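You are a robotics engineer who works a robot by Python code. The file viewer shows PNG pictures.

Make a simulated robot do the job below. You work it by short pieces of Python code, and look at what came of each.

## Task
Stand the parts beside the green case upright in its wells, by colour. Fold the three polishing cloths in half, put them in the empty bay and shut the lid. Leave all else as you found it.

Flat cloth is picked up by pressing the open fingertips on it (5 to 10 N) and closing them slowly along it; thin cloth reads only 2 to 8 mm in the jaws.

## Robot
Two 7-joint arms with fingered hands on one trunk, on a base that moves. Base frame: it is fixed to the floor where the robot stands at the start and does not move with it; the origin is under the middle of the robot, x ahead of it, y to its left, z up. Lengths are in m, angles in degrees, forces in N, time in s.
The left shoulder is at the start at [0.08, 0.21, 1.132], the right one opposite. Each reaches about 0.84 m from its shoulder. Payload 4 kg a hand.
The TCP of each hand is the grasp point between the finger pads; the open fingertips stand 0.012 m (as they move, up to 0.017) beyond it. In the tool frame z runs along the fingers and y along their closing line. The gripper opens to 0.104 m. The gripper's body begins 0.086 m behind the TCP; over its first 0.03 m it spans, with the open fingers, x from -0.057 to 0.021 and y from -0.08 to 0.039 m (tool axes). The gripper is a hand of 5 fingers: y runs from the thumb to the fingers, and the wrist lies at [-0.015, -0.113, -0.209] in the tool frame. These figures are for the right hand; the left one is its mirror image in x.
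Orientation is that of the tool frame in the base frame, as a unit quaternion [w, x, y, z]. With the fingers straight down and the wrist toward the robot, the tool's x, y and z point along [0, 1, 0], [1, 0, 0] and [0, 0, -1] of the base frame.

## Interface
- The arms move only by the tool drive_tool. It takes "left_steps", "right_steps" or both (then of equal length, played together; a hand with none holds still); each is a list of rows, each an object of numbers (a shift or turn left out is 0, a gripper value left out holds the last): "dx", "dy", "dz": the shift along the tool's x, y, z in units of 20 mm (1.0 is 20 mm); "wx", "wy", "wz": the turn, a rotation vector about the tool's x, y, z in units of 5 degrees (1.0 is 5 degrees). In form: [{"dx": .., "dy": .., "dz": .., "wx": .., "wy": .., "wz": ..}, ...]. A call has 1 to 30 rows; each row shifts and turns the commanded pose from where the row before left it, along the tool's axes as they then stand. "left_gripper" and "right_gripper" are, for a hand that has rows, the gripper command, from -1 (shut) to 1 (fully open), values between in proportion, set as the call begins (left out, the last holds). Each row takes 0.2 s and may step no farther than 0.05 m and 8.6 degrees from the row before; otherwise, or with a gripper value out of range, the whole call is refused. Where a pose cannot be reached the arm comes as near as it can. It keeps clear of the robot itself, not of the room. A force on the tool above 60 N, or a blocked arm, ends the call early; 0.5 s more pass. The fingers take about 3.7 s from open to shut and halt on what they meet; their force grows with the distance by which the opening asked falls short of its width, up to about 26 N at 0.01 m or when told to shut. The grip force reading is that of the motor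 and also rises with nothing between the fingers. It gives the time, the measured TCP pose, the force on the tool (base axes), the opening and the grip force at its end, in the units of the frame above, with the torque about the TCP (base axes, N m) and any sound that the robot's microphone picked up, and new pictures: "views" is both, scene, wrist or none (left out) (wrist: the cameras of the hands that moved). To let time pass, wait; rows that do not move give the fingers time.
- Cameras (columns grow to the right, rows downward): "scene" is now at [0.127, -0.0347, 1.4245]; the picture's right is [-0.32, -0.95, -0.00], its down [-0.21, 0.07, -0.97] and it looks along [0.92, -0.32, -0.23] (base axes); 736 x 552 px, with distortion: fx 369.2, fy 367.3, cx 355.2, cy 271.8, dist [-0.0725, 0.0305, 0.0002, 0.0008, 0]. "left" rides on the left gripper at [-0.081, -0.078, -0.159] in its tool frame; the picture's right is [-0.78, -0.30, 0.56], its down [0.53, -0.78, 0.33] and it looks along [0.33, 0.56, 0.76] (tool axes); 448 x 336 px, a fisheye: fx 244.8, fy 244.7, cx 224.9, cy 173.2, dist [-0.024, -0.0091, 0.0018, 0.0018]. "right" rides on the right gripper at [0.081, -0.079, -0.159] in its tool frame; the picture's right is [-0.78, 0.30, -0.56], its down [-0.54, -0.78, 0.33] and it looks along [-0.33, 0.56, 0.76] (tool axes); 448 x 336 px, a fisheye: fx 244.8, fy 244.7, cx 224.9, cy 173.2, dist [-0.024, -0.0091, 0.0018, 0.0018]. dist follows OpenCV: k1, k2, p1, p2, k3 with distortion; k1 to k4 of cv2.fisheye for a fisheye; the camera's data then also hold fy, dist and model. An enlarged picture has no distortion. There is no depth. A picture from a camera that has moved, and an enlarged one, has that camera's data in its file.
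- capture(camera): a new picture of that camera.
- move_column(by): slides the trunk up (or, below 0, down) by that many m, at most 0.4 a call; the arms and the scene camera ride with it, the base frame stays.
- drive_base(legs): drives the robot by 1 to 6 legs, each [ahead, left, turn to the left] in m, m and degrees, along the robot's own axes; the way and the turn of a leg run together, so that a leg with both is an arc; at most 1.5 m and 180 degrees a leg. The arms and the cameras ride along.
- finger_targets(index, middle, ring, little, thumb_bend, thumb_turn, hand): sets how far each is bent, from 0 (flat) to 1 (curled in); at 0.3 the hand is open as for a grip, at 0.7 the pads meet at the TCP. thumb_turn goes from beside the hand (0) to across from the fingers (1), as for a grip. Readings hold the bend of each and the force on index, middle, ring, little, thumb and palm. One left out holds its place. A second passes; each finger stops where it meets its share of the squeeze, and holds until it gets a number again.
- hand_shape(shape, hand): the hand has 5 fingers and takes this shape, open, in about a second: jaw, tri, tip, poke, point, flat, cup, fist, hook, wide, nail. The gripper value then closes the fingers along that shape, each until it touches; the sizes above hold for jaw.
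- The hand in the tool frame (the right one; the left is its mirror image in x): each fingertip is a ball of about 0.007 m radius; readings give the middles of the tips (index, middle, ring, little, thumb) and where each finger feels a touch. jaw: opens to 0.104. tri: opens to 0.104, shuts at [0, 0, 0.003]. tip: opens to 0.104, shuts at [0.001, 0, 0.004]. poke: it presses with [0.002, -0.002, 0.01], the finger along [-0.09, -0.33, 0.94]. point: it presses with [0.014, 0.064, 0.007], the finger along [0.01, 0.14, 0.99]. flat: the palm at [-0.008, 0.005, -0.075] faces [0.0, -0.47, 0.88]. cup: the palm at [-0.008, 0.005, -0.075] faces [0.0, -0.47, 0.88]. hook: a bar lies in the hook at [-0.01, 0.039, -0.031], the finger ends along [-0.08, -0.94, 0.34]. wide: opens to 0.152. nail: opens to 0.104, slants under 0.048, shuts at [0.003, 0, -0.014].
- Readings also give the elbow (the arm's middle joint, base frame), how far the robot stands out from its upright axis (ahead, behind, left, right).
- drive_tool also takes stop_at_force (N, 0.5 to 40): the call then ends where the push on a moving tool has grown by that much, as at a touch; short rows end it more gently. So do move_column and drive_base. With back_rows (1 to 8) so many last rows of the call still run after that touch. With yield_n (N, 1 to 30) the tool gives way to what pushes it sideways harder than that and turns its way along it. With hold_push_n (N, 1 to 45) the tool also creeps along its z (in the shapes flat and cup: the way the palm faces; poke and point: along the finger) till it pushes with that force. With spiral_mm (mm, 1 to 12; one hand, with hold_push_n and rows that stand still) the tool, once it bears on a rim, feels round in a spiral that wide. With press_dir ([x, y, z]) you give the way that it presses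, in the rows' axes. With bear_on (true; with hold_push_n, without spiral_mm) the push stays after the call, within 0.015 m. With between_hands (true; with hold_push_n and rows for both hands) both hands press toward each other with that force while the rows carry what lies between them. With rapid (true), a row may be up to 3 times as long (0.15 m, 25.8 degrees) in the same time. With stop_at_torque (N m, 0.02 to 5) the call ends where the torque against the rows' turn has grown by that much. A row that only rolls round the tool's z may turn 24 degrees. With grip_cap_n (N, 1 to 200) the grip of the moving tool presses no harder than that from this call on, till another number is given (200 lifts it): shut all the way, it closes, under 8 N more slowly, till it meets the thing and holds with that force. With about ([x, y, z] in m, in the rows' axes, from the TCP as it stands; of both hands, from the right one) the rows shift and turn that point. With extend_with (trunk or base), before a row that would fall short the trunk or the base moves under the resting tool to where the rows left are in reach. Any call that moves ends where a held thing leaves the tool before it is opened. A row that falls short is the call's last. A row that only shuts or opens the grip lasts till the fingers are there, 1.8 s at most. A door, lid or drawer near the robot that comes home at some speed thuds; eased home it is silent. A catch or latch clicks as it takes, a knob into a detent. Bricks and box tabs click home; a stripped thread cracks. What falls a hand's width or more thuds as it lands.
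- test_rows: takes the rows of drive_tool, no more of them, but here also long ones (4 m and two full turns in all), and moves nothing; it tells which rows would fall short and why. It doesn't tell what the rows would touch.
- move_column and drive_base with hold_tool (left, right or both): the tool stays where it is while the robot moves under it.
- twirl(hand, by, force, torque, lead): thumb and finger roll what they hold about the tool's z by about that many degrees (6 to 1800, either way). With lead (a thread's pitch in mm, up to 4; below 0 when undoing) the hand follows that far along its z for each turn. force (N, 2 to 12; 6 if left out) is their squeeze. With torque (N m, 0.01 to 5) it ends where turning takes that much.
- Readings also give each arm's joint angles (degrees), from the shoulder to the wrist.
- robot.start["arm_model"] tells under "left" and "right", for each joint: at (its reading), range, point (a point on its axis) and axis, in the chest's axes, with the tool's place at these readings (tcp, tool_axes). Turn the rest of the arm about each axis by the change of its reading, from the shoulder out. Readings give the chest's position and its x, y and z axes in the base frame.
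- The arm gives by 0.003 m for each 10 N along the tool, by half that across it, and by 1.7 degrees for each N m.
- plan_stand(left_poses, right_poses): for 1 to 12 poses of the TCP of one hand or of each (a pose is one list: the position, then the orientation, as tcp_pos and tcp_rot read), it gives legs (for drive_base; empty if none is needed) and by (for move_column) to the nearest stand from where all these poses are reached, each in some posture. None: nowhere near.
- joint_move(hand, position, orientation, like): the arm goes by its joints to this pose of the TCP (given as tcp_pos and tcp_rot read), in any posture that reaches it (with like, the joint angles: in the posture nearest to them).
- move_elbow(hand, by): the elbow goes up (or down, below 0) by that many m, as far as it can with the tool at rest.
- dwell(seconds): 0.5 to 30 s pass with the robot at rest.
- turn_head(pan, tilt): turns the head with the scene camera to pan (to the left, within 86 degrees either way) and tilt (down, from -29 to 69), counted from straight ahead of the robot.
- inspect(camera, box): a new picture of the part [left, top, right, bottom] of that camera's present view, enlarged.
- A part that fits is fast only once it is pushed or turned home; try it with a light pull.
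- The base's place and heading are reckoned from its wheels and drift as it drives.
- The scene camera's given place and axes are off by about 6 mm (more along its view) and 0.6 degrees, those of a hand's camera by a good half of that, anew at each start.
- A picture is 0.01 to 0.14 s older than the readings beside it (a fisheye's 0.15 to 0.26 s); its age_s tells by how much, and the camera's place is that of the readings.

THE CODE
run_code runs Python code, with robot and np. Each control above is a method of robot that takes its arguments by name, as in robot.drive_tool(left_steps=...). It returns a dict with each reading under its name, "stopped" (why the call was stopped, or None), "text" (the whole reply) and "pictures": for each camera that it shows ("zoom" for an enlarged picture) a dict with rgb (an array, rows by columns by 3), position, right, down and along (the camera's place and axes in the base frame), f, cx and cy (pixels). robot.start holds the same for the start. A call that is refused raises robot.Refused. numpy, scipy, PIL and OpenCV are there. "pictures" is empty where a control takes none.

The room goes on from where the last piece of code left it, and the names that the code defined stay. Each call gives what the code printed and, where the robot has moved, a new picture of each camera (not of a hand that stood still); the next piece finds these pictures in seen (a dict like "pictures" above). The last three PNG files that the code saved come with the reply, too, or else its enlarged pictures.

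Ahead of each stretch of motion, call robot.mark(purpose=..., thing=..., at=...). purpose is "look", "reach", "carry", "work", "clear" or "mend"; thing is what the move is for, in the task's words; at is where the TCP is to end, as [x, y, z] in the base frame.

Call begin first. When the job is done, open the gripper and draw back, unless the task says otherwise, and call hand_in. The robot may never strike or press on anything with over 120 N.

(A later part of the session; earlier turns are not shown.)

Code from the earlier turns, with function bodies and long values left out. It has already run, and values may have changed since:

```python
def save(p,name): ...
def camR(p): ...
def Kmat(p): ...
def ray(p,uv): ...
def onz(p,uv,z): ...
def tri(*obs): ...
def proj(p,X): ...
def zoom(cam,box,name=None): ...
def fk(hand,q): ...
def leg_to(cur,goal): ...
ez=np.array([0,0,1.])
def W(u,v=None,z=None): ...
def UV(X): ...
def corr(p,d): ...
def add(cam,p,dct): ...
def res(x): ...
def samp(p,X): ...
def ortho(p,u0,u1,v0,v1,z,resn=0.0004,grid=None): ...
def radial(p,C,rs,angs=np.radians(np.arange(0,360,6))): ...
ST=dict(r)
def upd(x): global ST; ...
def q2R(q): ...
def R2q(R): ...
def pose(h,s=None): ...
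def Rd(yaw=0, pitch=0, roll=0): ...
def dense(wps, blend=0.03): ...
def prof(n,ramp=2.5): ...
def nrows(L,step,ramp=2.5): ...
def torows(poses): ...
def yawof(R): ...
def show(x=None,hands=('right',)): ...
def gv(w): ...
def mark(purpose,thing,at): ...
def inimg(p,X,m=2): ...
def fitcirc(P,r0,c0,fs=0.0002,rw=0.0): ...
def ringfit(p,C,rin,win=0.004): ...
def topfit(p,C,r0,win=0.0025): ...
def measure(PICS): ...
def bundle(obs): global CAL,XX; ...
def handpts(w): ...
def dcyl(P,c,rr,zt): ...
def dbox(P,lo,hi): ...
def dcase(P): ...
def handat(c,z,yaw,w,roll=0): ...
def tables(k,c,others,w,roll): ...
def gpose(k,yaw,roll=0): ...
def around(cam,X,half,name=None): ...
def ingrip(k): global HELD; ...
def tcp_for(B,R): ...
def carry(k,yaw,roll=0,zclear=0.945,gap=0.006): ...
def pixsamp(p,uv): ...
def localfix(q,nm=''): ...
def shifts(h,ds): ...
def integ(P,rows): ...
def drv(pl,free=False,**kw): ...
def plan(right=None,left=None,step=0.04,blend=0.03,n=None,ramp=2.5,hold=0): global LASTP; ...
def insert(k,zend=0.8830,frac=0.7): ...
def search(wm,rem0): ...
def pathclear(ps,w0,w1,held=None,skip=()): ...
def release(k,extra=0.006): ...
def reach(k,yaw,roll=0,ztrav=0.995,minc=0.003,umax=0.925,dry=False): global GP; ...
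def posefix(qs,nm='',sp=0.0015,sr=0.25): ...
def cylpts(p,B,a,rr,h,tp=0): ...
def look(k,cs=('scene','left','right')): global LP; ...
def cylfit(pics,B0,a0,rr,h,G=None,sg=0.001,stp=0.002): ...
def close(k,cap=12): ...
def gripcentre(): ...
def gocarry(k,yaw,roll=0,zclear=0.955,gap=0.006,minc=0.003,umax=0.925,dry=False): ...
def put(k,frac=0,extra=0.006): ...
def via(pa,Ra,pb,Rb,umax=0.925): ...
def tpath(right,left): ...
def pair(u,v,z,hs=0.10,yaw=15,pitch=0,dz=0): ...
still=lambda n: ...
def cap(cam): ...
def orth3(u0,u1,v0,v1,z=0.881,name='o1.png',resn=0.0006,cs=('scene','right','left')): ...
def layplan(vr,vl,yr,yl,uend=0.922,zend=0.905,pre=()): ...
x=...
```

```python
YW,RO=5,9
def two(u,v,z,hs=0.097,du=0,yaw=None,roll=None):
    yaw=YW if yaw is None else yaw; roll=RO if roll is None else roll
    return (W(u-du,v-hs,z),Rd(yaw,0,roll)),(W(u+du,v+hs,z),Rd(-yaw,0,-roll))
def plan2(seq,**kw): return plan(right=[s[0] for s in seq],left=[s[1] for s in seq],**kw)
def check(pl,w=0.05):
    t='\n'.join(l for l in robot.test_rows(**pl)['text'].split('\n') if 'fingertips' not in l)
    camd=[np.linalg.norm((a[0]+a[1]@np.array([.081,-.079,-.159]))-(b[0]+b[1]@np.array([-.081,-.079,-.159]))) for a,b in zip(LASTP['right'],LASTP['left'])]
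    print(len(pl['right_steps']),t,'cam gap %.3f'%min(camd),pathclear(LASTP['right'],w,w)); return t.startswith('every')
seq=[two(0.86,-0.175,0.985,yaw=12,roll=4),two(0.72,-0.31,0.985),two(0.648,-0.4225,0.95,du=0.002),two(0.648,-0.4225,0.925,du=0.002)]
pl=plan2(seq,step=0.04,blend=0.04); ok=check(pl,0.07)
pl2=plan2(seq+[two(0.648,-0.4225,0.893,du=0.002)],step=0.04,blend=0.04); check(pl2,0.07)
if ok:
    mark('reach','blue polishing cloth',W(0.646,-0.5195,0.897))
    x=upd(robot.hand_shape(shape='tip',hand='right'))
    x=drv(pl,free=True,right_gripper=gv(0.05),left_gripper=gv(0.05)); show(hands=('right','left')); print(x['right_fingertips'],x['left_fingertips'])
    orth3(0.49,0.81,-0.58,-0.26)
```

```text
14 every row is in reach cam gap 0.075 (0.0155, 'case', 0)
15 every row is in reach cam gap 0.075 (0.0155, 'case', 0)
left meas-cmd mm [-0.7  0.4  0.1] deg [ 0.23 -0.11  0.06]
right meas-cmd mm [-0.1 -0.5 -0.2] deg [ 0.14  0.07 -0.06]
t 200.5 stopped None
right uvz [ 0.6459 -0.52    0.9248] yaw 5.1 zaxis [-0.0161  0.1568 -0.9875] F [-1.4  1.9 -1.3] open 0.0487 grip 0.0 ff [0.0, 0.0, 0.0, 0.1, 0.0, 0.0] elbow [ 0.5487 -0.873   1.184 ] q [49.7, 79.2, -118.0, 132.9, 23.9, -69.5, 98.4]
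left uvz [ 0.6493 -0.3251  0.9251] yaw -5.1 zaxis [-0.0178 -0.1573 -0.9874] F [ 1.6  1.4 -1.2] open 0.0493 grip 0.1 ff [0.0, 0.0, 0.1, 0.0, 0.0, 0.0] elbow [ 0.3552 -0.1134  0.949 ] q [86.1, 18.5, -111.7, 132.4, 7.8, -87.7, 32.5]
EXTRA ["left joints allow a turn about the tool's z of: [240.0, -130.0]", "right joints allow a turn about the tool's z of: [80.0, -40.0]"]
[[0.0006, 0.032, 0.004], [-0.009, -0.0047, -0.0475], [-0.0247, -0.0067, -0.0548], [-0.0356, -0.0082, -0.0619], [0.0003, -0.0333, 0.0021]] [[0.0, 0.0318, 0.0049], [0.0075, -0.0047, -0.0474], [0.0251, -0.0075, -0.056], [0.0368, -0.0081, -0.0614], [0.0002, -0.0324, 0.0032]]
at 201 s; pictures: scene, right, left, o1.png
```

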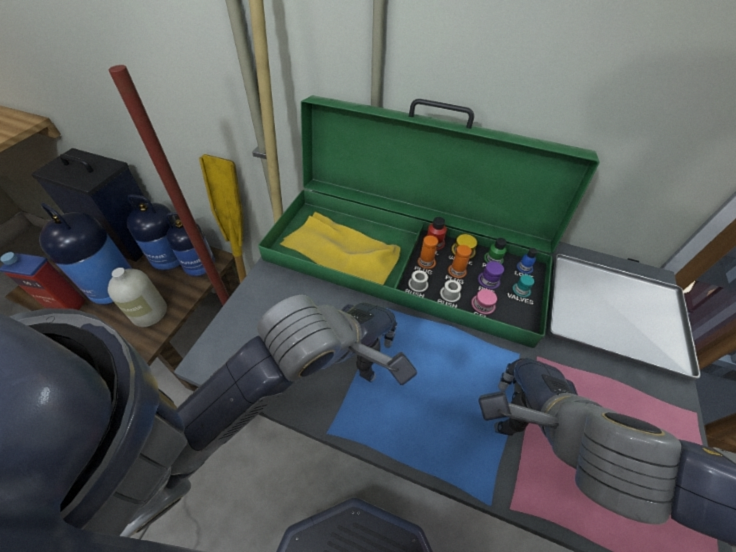

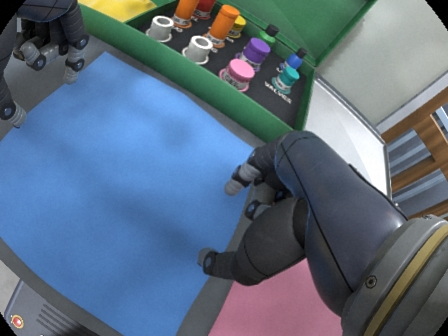

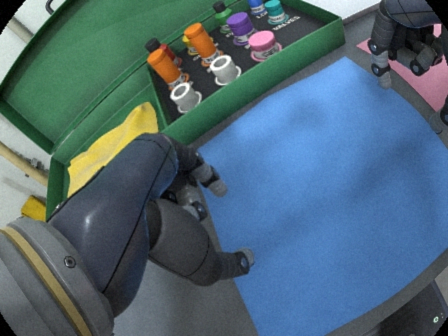

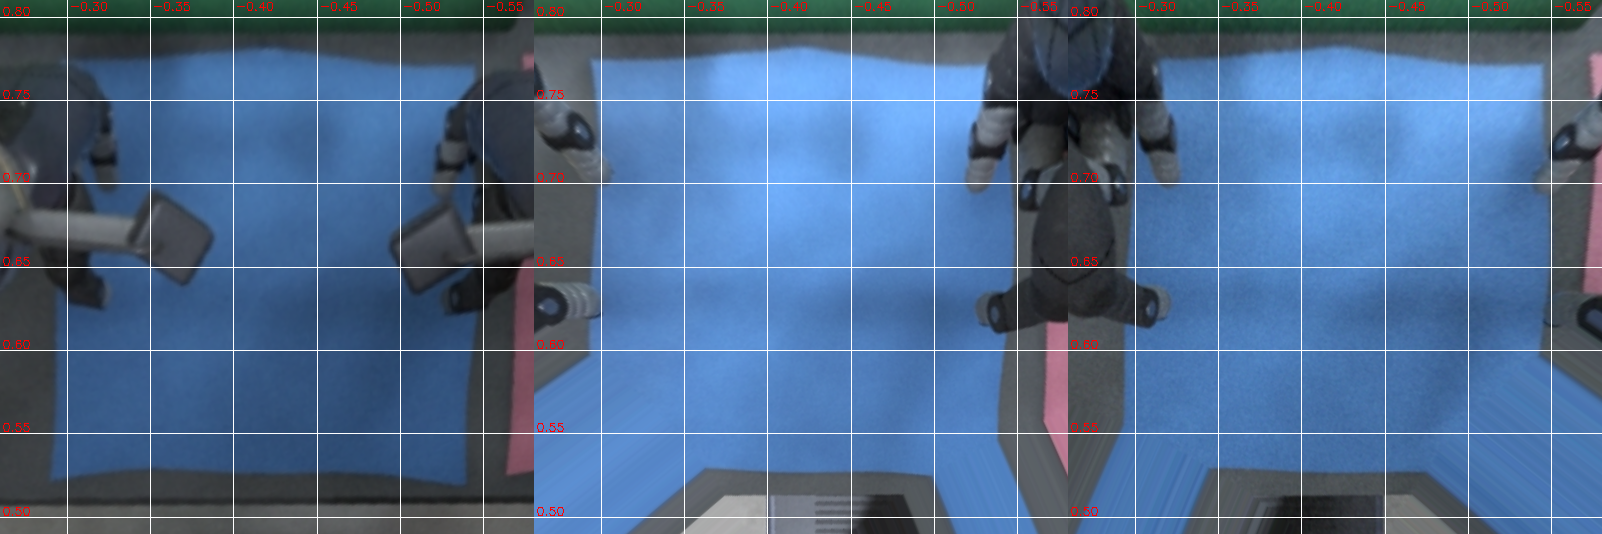

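```python
def two(u,v,z,hs=0.097,du=0,yaw=None,roll=None,pitch=0):
    yaw=YW if yaw is None else yaw; roll=RO if roll is None else roll
    return (W(u-du,v-hs,z),Rd(yaw,pitch,roll)),(W(u+du,v+hs,z),Rd(-yaw,pitch,-roll))
x=drv(plan2([two(0.649,-0.4225,0.896,du=0.002,pitch=1)],step=0.015),free=True)
mark('work','blue polishing cloth (fold)',W(0.647,-0.5195,0.892))
x=drv(still(6),hold_push_n=7); show(hands=('right','left'))
x=drv(still(4),hold_push_n=7,right_gripper=-1,left_gripper=-1,grip_cap_n=18); show(hands=('right','left')); print(x['right_fingertips'],x['left_fingertips'])
a=around('right',pose('left')[0]+W(0,-0.015,0),45,'a.png'); b=around('left',pose('right')[0]+W(0,0.01,0),45,'b.png')
orth3(0.49,0.81,-0.58,-0.26)
```

```text
left meas-cmd mm [-0.9  0.3 -0.3] deg [0.13 0.14 0.15]
right meas-cmd mm [-0.3  0.  -0.7] deg [ 0.01  0.21 -0.08]
t 203.0 stopped None
right uvz [ 0.6465 -0.5181  0.8925] yaw 5.3 zaxis [-0.0033  0.1625 -0.9867] F [ 0.4 -0.4 10.2] open 0.0493 grip 0.0 ff [0.0, 0.1, 0.0, 0.1, 6.1, 0.0] elbow [ 0.5445 -0.8703  1.16  ] q [50.2, 74.1, -124.5, 129.1, 14.9, -67.2, 99.9]
left uvz [ 0.6502 -0.3262  0.893 ] yaw -5.2 zaxis [-0.0024 -0.1567 -0.9876] F [2.2 1.  8.6] open 0.0499 grip 0.0 ff [0.1, 0.1, 0.0, 0.0, 0.5, 0.0] elbow [ 0.353  -0.0663  0.971 ] q [88.6, 27.9, -121.6, 128.7, 7.2, -76.9, 42.1]
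EXTRA ['left_mean force: [1.36, 0.51, 6.06]', 'left_touch: [-, -, -, -, [0.0058, -0.035, 0.0116]]', 'right_mean force: [-0.27, 0.24, 6.12]', 'right_touch: [-, -, -, -, [-0.0068, -0.0348, 0.0111]]', "left joints allow a turn about the tool's z of: [250.0, -130.0]", "right joints allow a turn about the tool's z of: [90.0, -290.0]"]
t 206.5 stopped None
right uvz [ 0.6448 -0.5166  0.892 ] yaw 4.9 zaxis [ 0.0044  0.1626 -0.9867] F [-2.5  1.9  8.1] open 0.0 grip 17.9 ff [0.1, 0.0, 0.1, 0.0, 0.1, 0.0] elbow [ 0.5441 -0.8693  1.156 ] q [50.1, 73.4, -124.8, 129.0, 14.0, -67.9, 100.2]
left uvz [ 0.6476 -0.3273  0.8922] yaw -5.2 zaxis [-0.0009 -0.1579 -0.9875] F [-3.8 -1.4  7.4] open 0.0 grip 17.2 ff [0.0, 0.0, 0.0, 0.0, 0.0, 0.0] elbow [ 0.3526 -0.0653  0.971 ] q [88.7, 28.2, -122.3, 128.7, 7.0, -76.5, 42.7]
EXTRA ['left_mean force: [-3.4, -0.16, 6.87]', 'right_mean force: [-2.01, 1.7, 7.01]', "left joints allow a turn about the tool's z of: [250.0, -130.0]", "right joints allow a turn about the tool's z of: [90.0, -290.0]"]
[[0.0043, -0.0063, 0.0001], [-0.0088, -0.0042, -0.0568], [-0.0245, -0.0067, -0.063], [-0.0359, -0.0065, -0.0687], [-0.0027, -0.0135, 0.0018]] [[-0.0037, -0.0094, -0.0004], [0.008, -0.0031, -0.0572], [0.0251, -0.006, -0.0639], [0.0364, -0.0061, -0.0696], [0.0018, -0.017, 0.0022]]
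at 207 s; pictures: scene, right, left, a.png, b.png, o1.png
```

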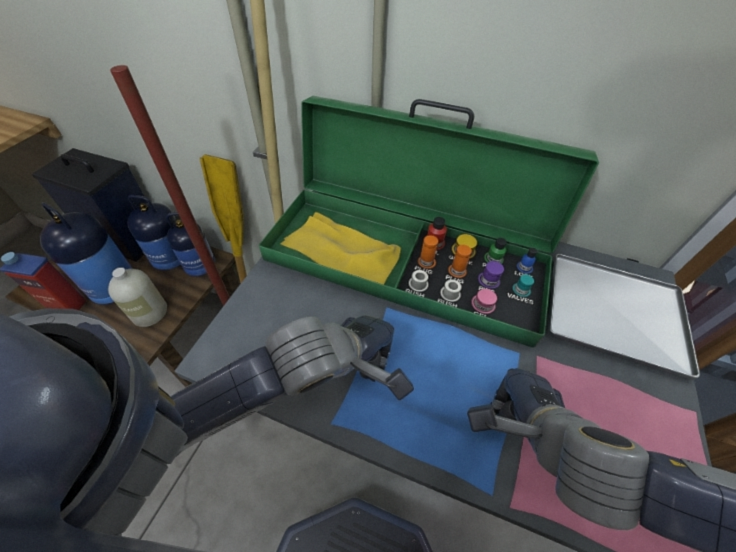

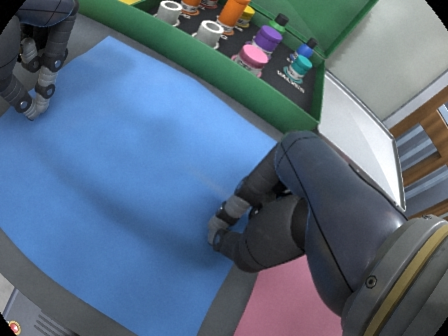

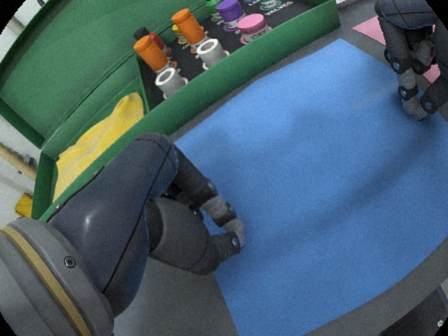

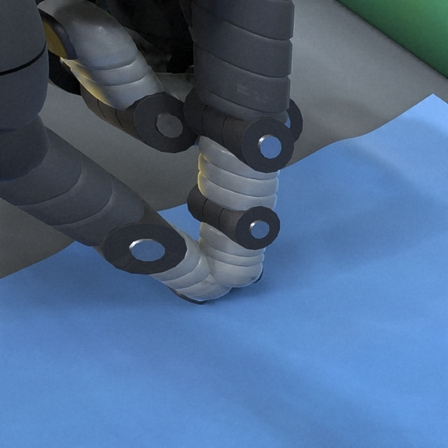

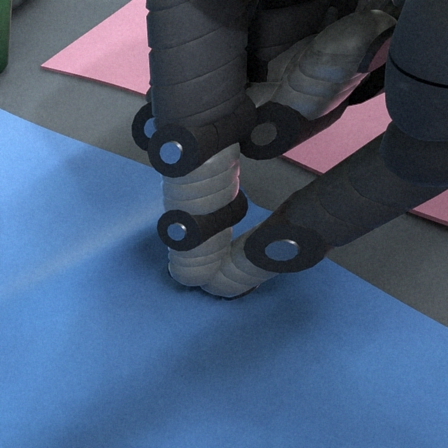

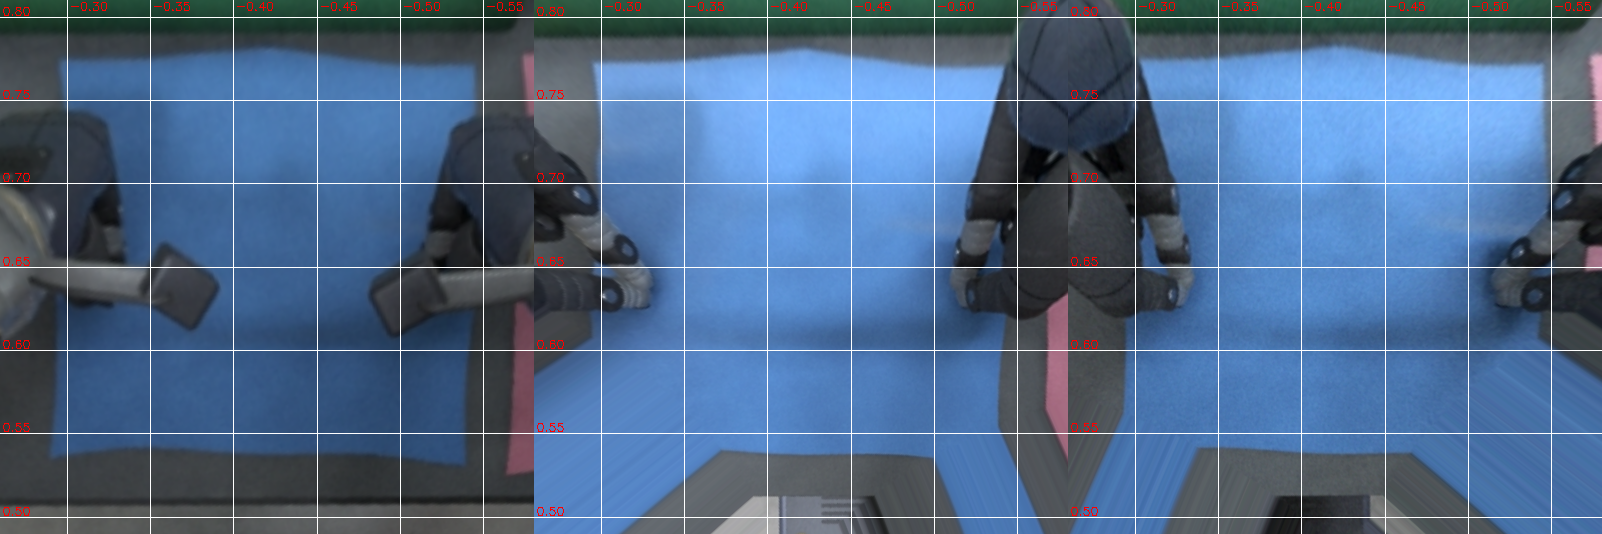

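```python
mark('mend','blue polishing cloth',W(0.65,-0.5195,0.892))
CMD={h:pose(h) for h in ('left','right')}
x=drv(plan2([two(0.648,-0.4225,0.900,du=0.002,pitch=0)],n=2,ramp=1))
x=drv(plan2([two(0.6525,-0.4225,0.899,du=0.002,pitch=-0.7)],n=10,hold=1),free=True,right_gripper=gv(0.05),left_gripper=gv(0.05)); show(hands=('right','left'))
def ft(): return {h:(np.array(ST[h+'_wrist_force']),np.array(ST[h+'_moment'])) for h in ('right','left')}
F0=ft()
def bal():
    out={}
    for h,(f,m) in ft().items():
        df=f-F0[h][0]; dm=m-F0[h][1]; R=pose(h)[1]; fy=R[:,1]; lat=np.cross(ez,fy); lat/=np.linalg.norm(lat)
        y=(-(dm@lat)-0.011*(df@fy))/max(df[2],0.1); out[h]=y; print(h,'dF',UV(df).round(1),'dM',UV(dm).round(2),'centre of pressure y %.3f'%y,ST[h+'_finger forces'],'z %.4f'%pose(h)[0][2])
    return out
x=drv(still(7),hold_push_n=7); show(hands=('right','left')); bal()
orth3(0.49,0.81,-0.58,-0.26)
a=around('right',pose('left')[0]+W(0,-0.015,0),55,'a.png'); b=around('left',pose('right')[0]+W(0,0.01,0),55,'b.png')
```

```text
left meas-cmd mm [ 2.8  1.3 -3.7] deg [-0.56 -0.01 -0.24]
right meas-cmd mm [ 2.2 -2.1 -3.7] deg [-0.07 -0.41  0.19]
t 210.6 stopped None
right uvz [ 0.6527 -0.5216  0.8953] yaw 4.8 zaxis [-0.0238  0.1479 -0.9887] F [-0.9  0.4 -0.6] open 0.0502 grip 0.0 ff [0.1, 0.0, 0.0, 0.1, 0.0, 0.0] elbow [ 0.5467 -0.8705  1.165 ] q [49.8, 75.3, -122.2, 128.4, 19.1, -67.3, 98.1]
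left uvz [ 0.6573 -0.3242  0.8953] yaw -4.7 zaxis [-0.016  -0.1558 -0.9877] F [ 1.  -0.1  0. ] open 0.0502 grip 0.1 ff [0.1, 0.0, 0.0, 0.1, 0.0, 0.0] elbow [ 0.358  -0.0772  0.964 ] q [86.2, 25.7, -116.8, 127.8, 8.6, -79.3, 39.7]
EXTRA ["left joints allow a turn about the tool's z of: [240.0, -130.0]", "right joints allow a turn about the tool's z of: [90.0, -60.0]"]
t 212.5 stopped None
right uvz [ 0.6534 -0.5209  0.8927] yaw 5.0 zaxis [-0.0192  0.1517 -0.9882] F [-0.5 -2.7  5.4] open 0.0499 grip 0.0 ff [0.0, 0.1, 0.0, 0.0, 0.0, 0.0] elbow [ 0.5458 -0.8709  1.163 ] q [50.1, 74.9, -122.7, 127.9, 18.3, -66.5, 97.9]
left uvz [ 0.6569 -0.3247  0.8928] yaw -4.6 zaxis [-0.0131 -0.1554 -0.9878] F [2.  2.  6.9] open 0.0493 grip 0.2 ff [0.1, 0.0, 0.0, 0.0, 0.0, 0.0] elbow [ 0.3573 -0.0753  0.965 ] q [86.5, 26.1, -117.6, 127.5, 8.4, -78.4, 40.3]
EXTRA ['left_mean force: [1.79, 0.82, 6.05]', 'right_mean force: [-0.91, -1.74, 5.57]', "left joints allow a turn about the tool's z of: [240.0, -130.0]", "right joints allow a turn about the tool's z of: [90.0, -270.0]"]
right dF [ 0.4 -3.2  6. ] dM [-0.05 -0.08  0.05] centre of pressure y 0.013 [0.0, 0.1, 0.0, 0.0, 0.0, 0.0] z 0.8927
left dF [1.1 2.1 6.9] dM [0.12 0.15 0.02] centre of pressure y -0.024 [0.1, 0.0, 0.0, 0.0, 0.0, 0.0] z 0.8928
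at 213 s; pictures: scene, right, left, o1.png, a.png, b.png
```

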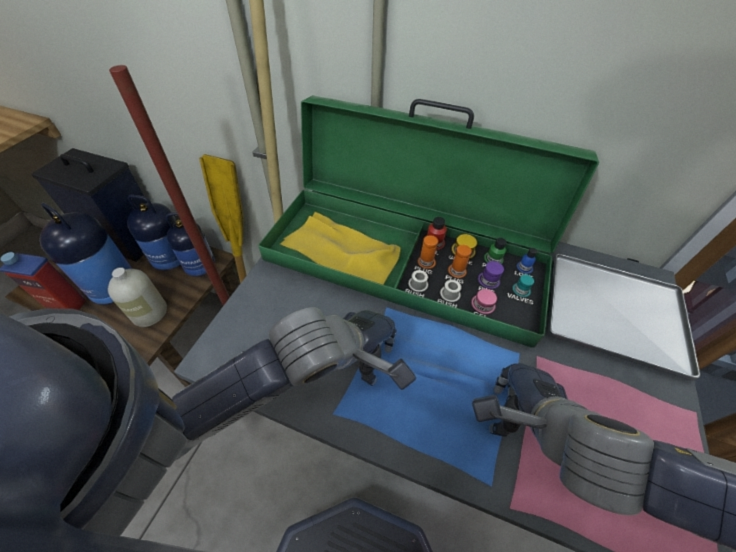

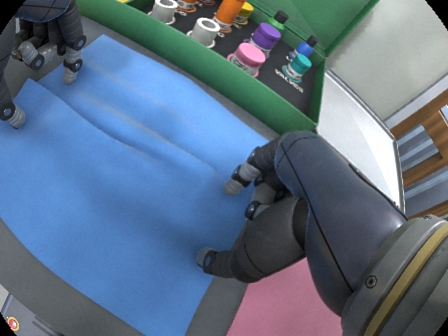

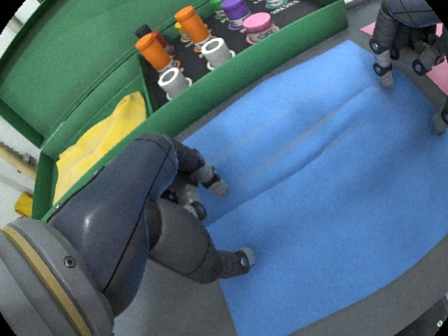

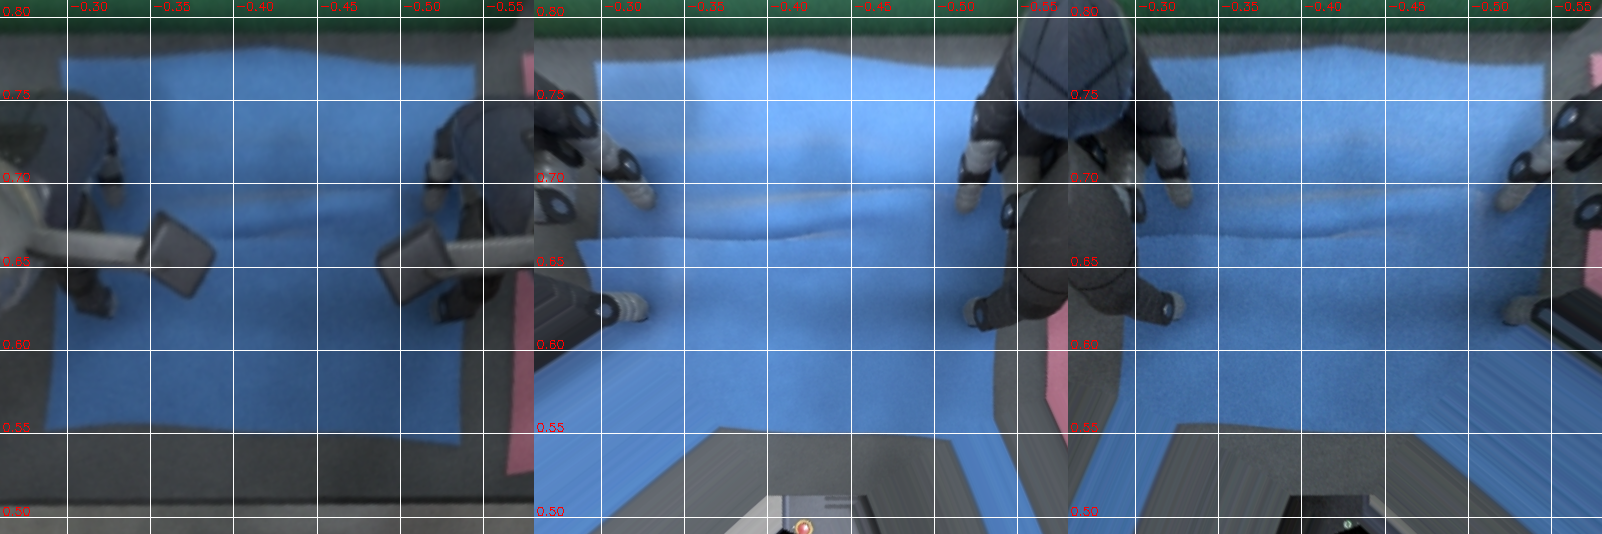

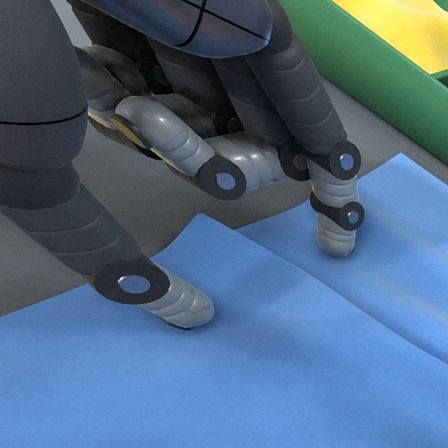

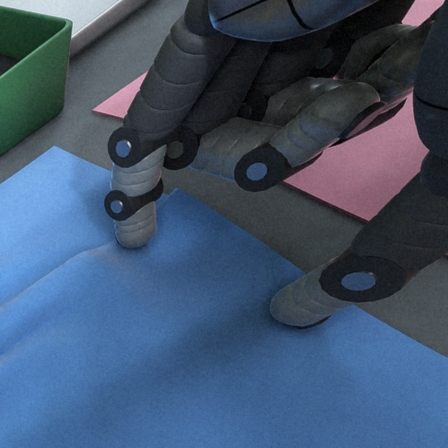

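```python
def unload():
    for h in ('left','right'):
        p,R=pose(h); CMD[h]=(p-[0,0,0.00045*max(ST[h+'_wrist_force'][2],0)],R)
unload()
Rr=Rd(YW,-0.8,RO); Rl=Rd(-YW,-1.7,-RO)
x=drv(plan(right=[(W(0.6535,-0.520,0.905),Rr),(W(0.6595,-0.520,0.905),Rr),(W(0.6595,-0.520,0.898),Rr)],left=[(W(0.657,-0.325,0.905),Rl),(W(0.663,-0.325,0.905),Rl),(W(0.663,-0.325,0.898),Rl)],n=5,blend=0.003,ramp=1,hold=1),free=True); show(hands=('right','left'))
F0=ft()
x=drv(still(7),hold_push_n=8); show(hands=('right','left')); bal()
orth3(0.49,0.81,-0.58,-0.26)
a=around('right',pose('left')[0]+W(0,-0.015,0),55,'a.png'); b=around('left',pose('right')[0]+W(0,0.01,0),55,'b.png')
```

```text
left meas-cmd mm [-0.1 -0.8  0.2] deg [0.29 0.18 0.44]
right meas-cmd mm [-1.3  0.6 -0.7] deg [ 0.35 -0.32 -0.04]
t 213.9 stopped None
right uvz [ 0.6582 -0.5194  0.8973] yaw 5.1 zaxis [-0.033   0.1487 -0.9883] F [ 0.6 -0.5 -0.8] open 0.0512 grip 0.1 ff [0.1, 0.1, 0.0, 0.0, 0.1, 0.0] elbow [ 0.5482 -0.8689  1.166 ] q [49.4, 75.6, -120.4, 127.4, 21.6, -66.7, 96.5]
left uvz [ 0.6629 -0.3258  0.8982] yaw -5.5 zaxis [-0.0476 -0.1497 -0.9876] F [ 0.2  0.7 -1.4] open 0.0505 grip 0.1 ff [0.0, 0.0, 0.0, 0.0, 0.0, 0.0] elbow [ 0.3664 -0.0944  0.956 ] q [81.5, 22.4, -109.4, 126.5, 10.5, -82.8, 35.5]
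EXTRA ["left joints allow a turn about the tool's z of: [240.0, -120.0]", "right joints allow a turn about the tool's z of: [90.0, -50.0]"]
t 215.8 stopped None
right uvz [ 0.6589 -0.5183  0.8926] yaw 4.9 zaxis [-0.0185  0.1561 -0.9876] F [ 0.8 -1.8  8.3] open 0.0499 grip 0.0 ff [0.0, 0.0, 0.0, 0.0, 0.0, 0.0] elbow [ 0.5464 -0.8696  1.16  ] q [49.7, 74.3, -121.5, 126.7, 19.3, -66.1, 96.9]
left uvz [ 0.6629 -0.3273  0.8934] yaw -5.5 zaxis [-0.0345 -0.1522 -0.9878] F [0.5 0.8 7.7] open 0.0474 grip 0.0 ff [0.0, 0.1, 0.0, 0.0, 0.0, 0.0] elbow [ 0.364  -0.0878  0.959 ] q [83.0, 23.6, -112.2, 125.9, 9.9, -80.3, 36.9]
EXTRA ['left_mean force: [1.64, 0.61, 6.04]', 'right_mean force: [0.52, -1.23, 5.71]', "left joints allow a turn about the tool's z of: [240.0, -120.0]", "right joints allow a turn about the tool's z of: [90.0, -260.0]"]
right dF [ 0.2 -1.3  9.1] dM [-0.04 -0.35 -0.05] centre of pressure y 0.037 [0.0, 0.0, 0.0, 0.0, 0.0, 0.0] z 0.8926
left dF [0.3 0.1 9.1] dM [ 0.04 -0.13 -0.19] centre of pressure y 0.014 [0.0, 0.1, 0.0, 0.0, 0.0, 0.0] z 0.8934
at 216 s; pictures: scene, right, left, o1.png, a.png, b.png
```

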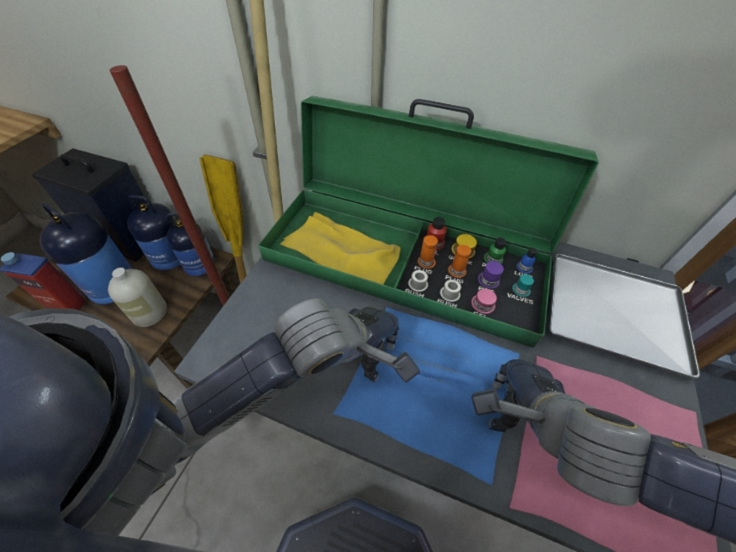

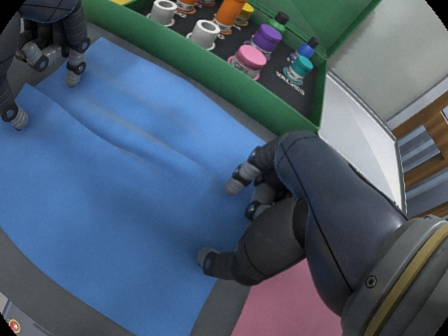

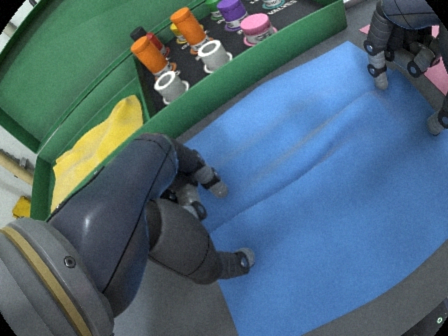

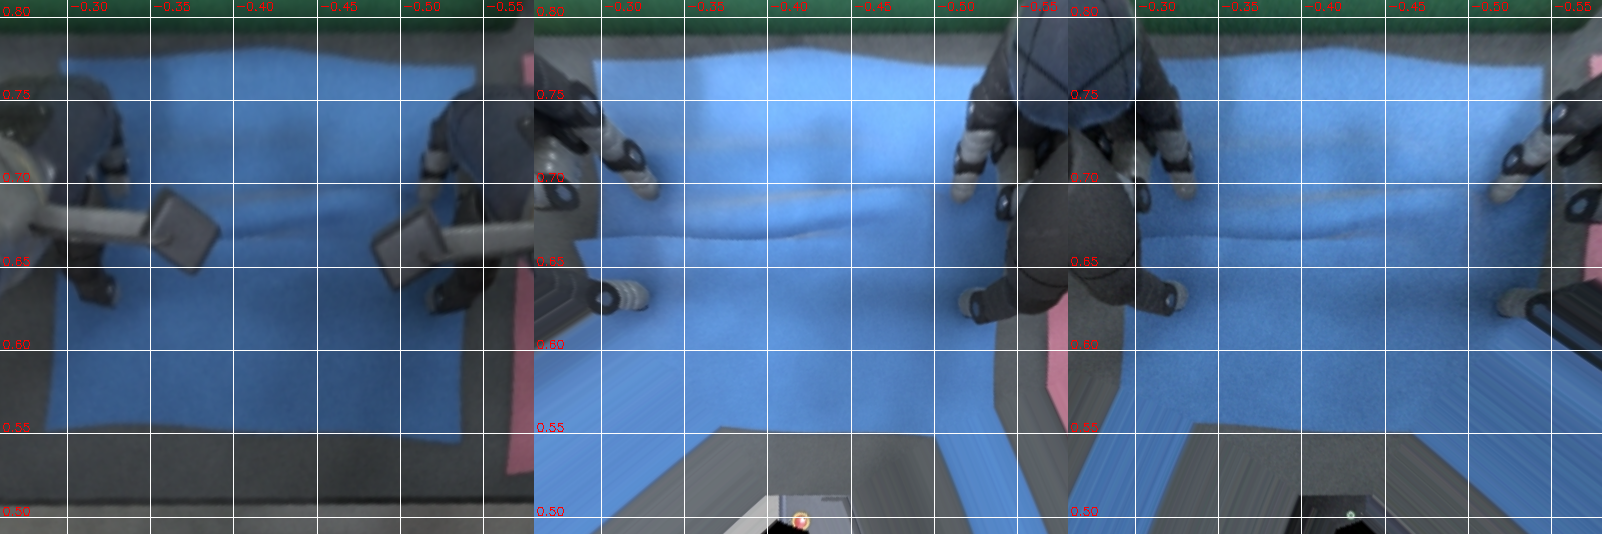

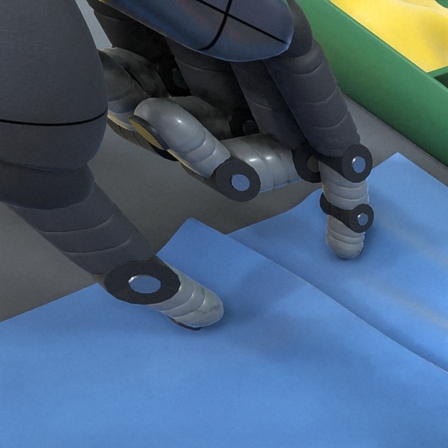

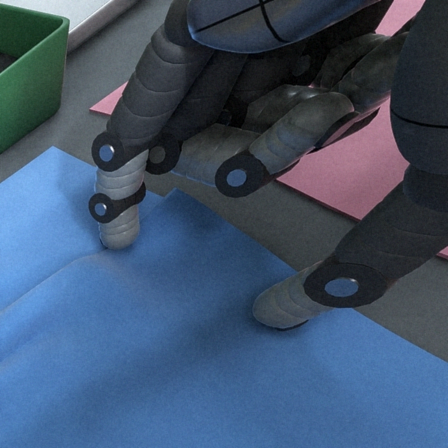

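```python
mark('work','blue polishing cloth (fold)',W(0.659,-0.5195,0.892))
x=drv(still(4),hold_push_n=7,right_gripper=-1,left_gripper=-1,grip_cap_n=18); show(hands=('right','left')); print(x['right_fingertips'],x['left_fingertips'])
a=around('right',pose('left')[0]+W(0,-0.015,0),45,'a.png'); b=around('left',pose('right')[0]+W(0,0.01,0),45,'b.png')
orth3(0.49,0.81,-0.58,-0.26)
```

```text
t 219.7 stopped None
right uvz [ 0.6579 -0.5166  0.8912] yaw 5.2 zaxis [-0.0284  0.1597 -0.9868] F [-0.7 -0.1  7.6] open 0.0158 grip 17.7 ff [0.0, 0.0, 0.1, 0.0, 0.0, 0.0] elbow [ 0.546  -0.8686  1.159 ] q [49.6, 74.2, -121.5, 126.5, 19.7, -65.7, 96.6]
left uvz [ 0.6634 -0.3262  0.8917] yaw -5.4 zaxis [-0.0415 -0.1518 -0.9875] F [1.8 1.9 6.8] open 0.0127 grip 18.3 ff [0.0, 0.1, 0.0, 0.1, 0.0, 0.0] elbow [ 0.3647 -0.0897  0.958 ] q [82.6, 23.4, -111.5, 125.5, 10.1, -80.8, 36.6]
EXTRA ['left_mean force: [2.97, 1.5, 7.38]', 'right_mean force: [-0.94, -0.55, 7.77]', "left joints allow a turn about the tool's z of: [240.0, -120.0]", "right joints allow a turn about the tool's z of: [90.0, -260.0]"]
[[0.0001, 0.0164, 0.0018], [-0.009, -0.0021, -0.0593], [-0.0259, -0.0036, -0.0658], [-0.0366, -0.0053, -0.0707], [0.0011, 0.0019, -0.001]] [[-0.0016, 0.0172, 0.0022], [0.0094, -0.0022, -0.0591], [0.0251, -0.0038, -0.067], [0.0365, -0.0055, -0.0712], [-0.0025, 0.0065, -0.0012]]
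at 220 s; pictures: scene, right, left, a.png, b.png, o1.png
```

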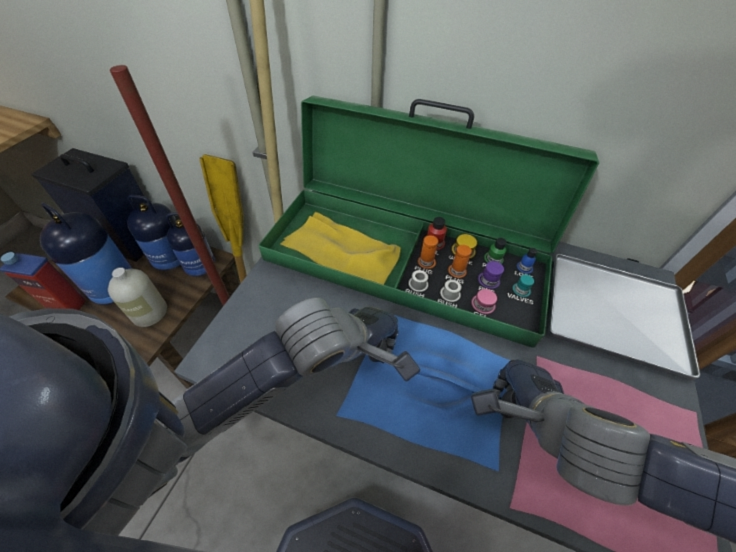

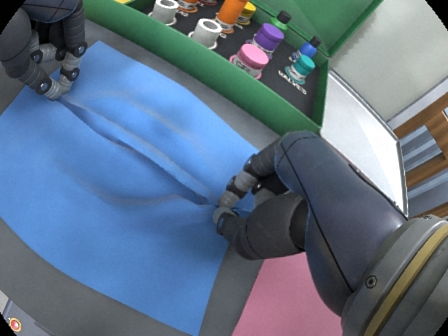

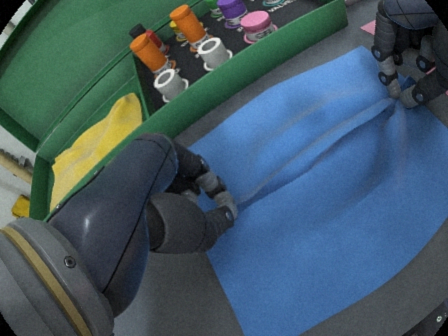

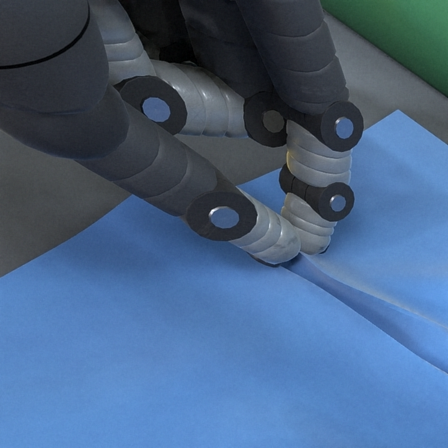

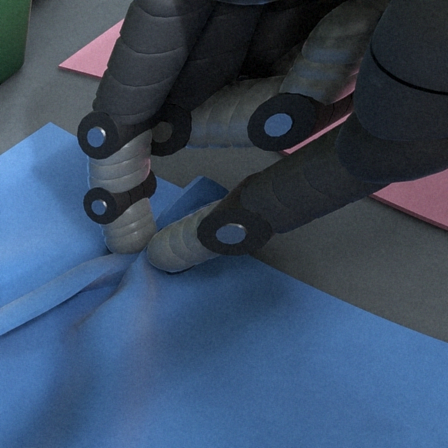

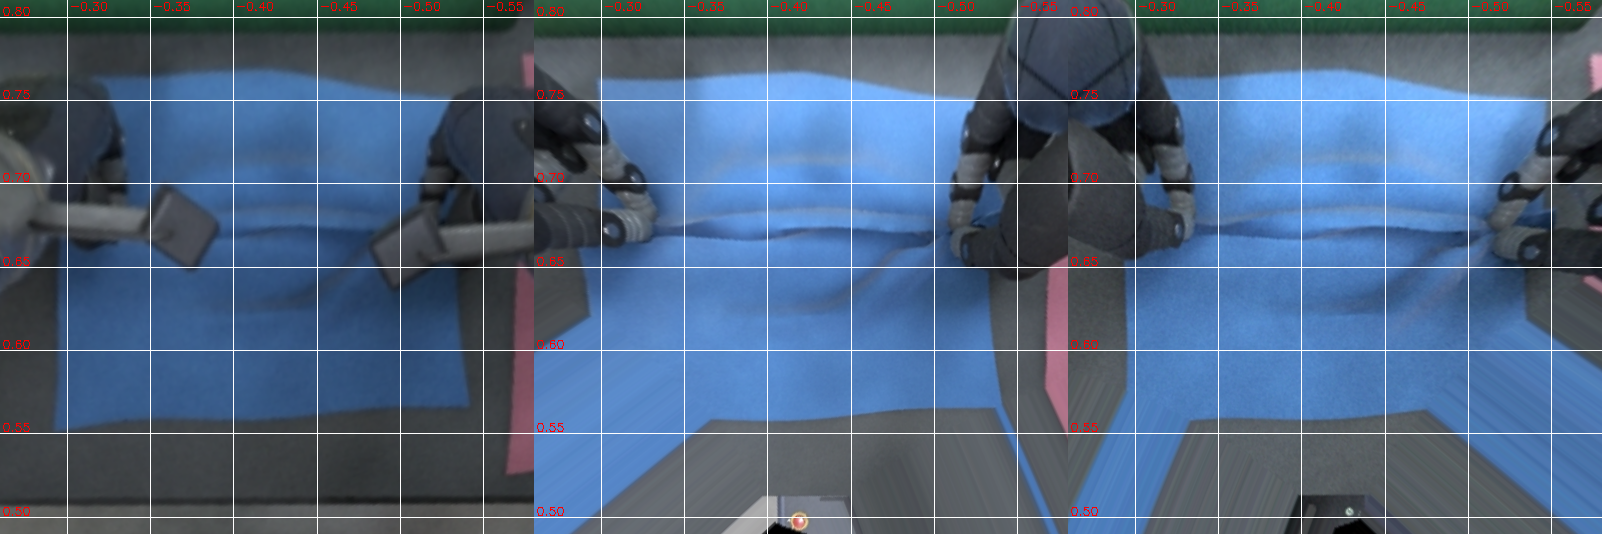

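```python
mark('mend','blue polishing cloth',W(0.658,-0.327,0.892))
unload()
Rl=Rd(-YW,-0.5,-RO)
x=drv(plan(left=[(W(0.661,-0.327,0.908),Rl)],n=2,ramp=1))
x=drv(plan(left=[(W(0.658,-0.327,0.908),Rl),(W(0.658,-0.327,0.899),Rl)],n=7,blend=0.002,hold=1),free=True,left_gripper=gv(0.04)); show(hands=('left',))
F0=ft()
x=drv({'left_steps':[{'dx':0.0}]*7},hold_push_n=9); show(hands=('left',)); bal(); print(x['left_fingertips'])
orth3(0.49,0.81,-0.58,-0.26)
a=around('right',pose('left')[0]+W(0,-0.005,0),45,'a.png'); b=around('left',pose('left')[0],55,'b.png')
```

```text
left meas-cmd mm [-0.2  0.2  0.3] deg [ 0.1   0.14 -0.15]
t 223.3 stopped None
left uvz [ 0.6578 -0.3268  0.8993] yaw -4.9 zaxis [-0.0238 -0.1525 -0.988 ] F [-0.1  1.5 -1.4] open 0.0387 grip 0.2 ff [0.0, 0.1, 0.0, 0.1, 0.1, 0.1] elbow [ 0.3626 -0.084   0.961 ] q [83.7, 24.5, -114.0, 127.9, 8.8, -81.2, 39.0]
EXTRA ["left joints allow a turn about the tool's z of: [240.0, -130.0]"]
t 225.2 stopped None
left uvz [ 0.6581 -0.3279  0.8923] yaw -4.7 zaxis [-0.0132 -0.1555 -0.9878] F [0.  4.  6.9] open 0.0409 grip 0.1 ff [0.0, 0.1, 0.0, 0.0, 0.0, 0.0] elbow [ 0.3607 -0.0762  0.965 ] q [85.2, 25.8, -117.1, 127.1, 7.8, -78.5, 40.8]
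EXTRA ['left_mean force: [1.03, 3.12, 6.3]', 'right_mean force: [-0.88, -0.01, 1.86]', "left joints allow a turn about the tool's z of: [240.0, -130.0]"]
right dF [-0.1  0.1  0.3] dM [-0.04 -0.01  0.02] centre of pressure y 0.038 [0.0, 0.0, 0.1, 0.0, 0.0, 0.0] z 0.8922
left dF [0.1 2.6 8.3] dM [-0.24 -0.19 -0.28] centre of pressure y 0.026 [0.0, 0.1, 0.0, 0.0, 0.0, 0.0] z 0.8923
[[0.0003, 0.0264, 0.0037], [0.0092, -0.005, -0.0477], [0.0252, -0.0074, -0.0561], [0.0359, -0.0088, -0.0621], [-0.0001, -0.0273, 0.0024]]
at 225 s; pictures: scene, left, o1.png, a.png, b.png
```

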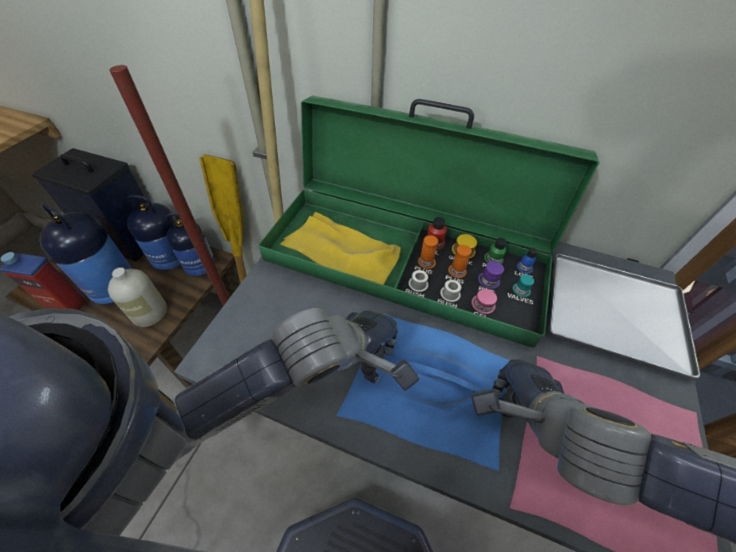

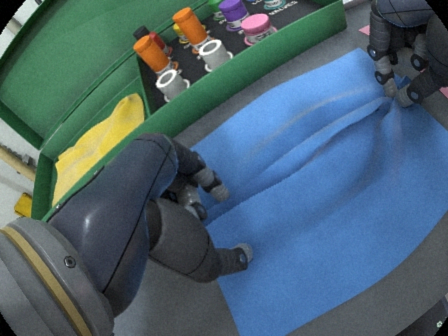

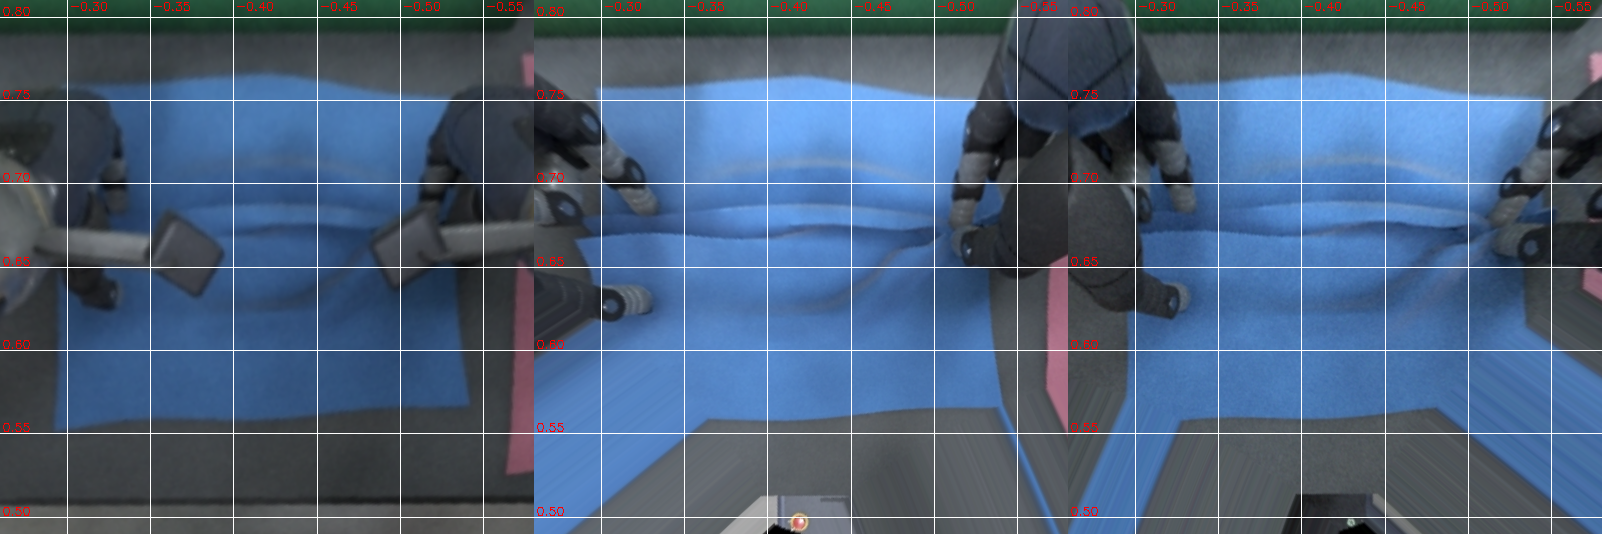

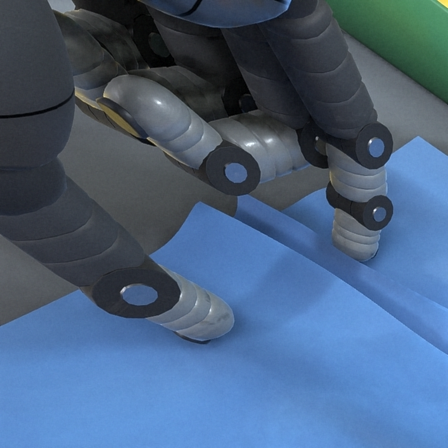

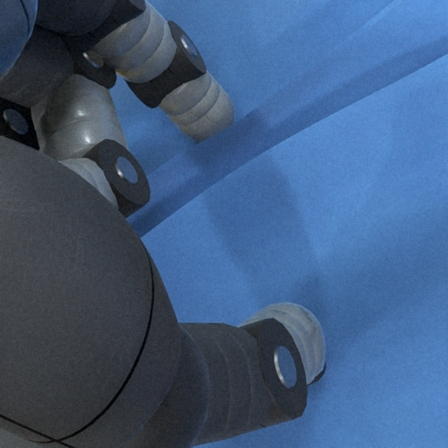

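```python
mark('work','blue polishing cloth (fold)',W(0.658,-0.327,0.892))
x=drv({'left_steps':[{'dx':0.0}]*2},hold_push_n=8,left_gripper=gv(0.02),grip_cap_n=18); show(hands=('left',)); bal(); print(x['left_fingertips'])
orth3(0.49,0.81,-0.58,-0.26)
a=around('right',pose('left')[0]+W(0,-0.005,0),45,'a.png')
```

```text
t 226.3 stopped None
left uvz [ 0.6576 -0.3282  0.8895] yaw -4.9 zaxis [-0.0222 -0.1537 -0.9879] F [1.5 2.3 3.6] open 0.0186 grip 9.1 ff [0.1, 0.1, 0.1, 0.0, 0.1, 0.1] elbow [ 0.3607 -0.0762  0.965 ] q [85.2, 25.8, -117.2, 126.7, 8.0, -78.6, 40.8]
EXTRA ['left_mean force: [1.95, 0.89, 3.1]', 'right_mean force: [-1.16, 0.23, 1.96]', "left joints allow a turn about the tool's z of: [240.0, -130.0]"]
right dF [-0.2  0.2  0.1] dM [-0.04 -0.01  0.03] centre of pressure y 0.118 [0.0, 0.0, 0.0, 0.0, 0.1, 0.0] z 0.8923
left dF [1.6 0.9 5. ] dM [ 0.02  0.29 -0.16] centre of pressure y -0.062 [0.1, 0.1, 0.1, 0.0, 0.1, 0.1] z 0.8895
[[-0.003, 0.0067, 0.0003], [0.0089, -0.0033, -0.0543], [0.025, -0.0068, -0.061], [0.0354, -0.0081, -0.0673], [-0.0016, -0.0078, 0.0002]]
at 226 s; pictures: scene, left, o1.png, a.png
```

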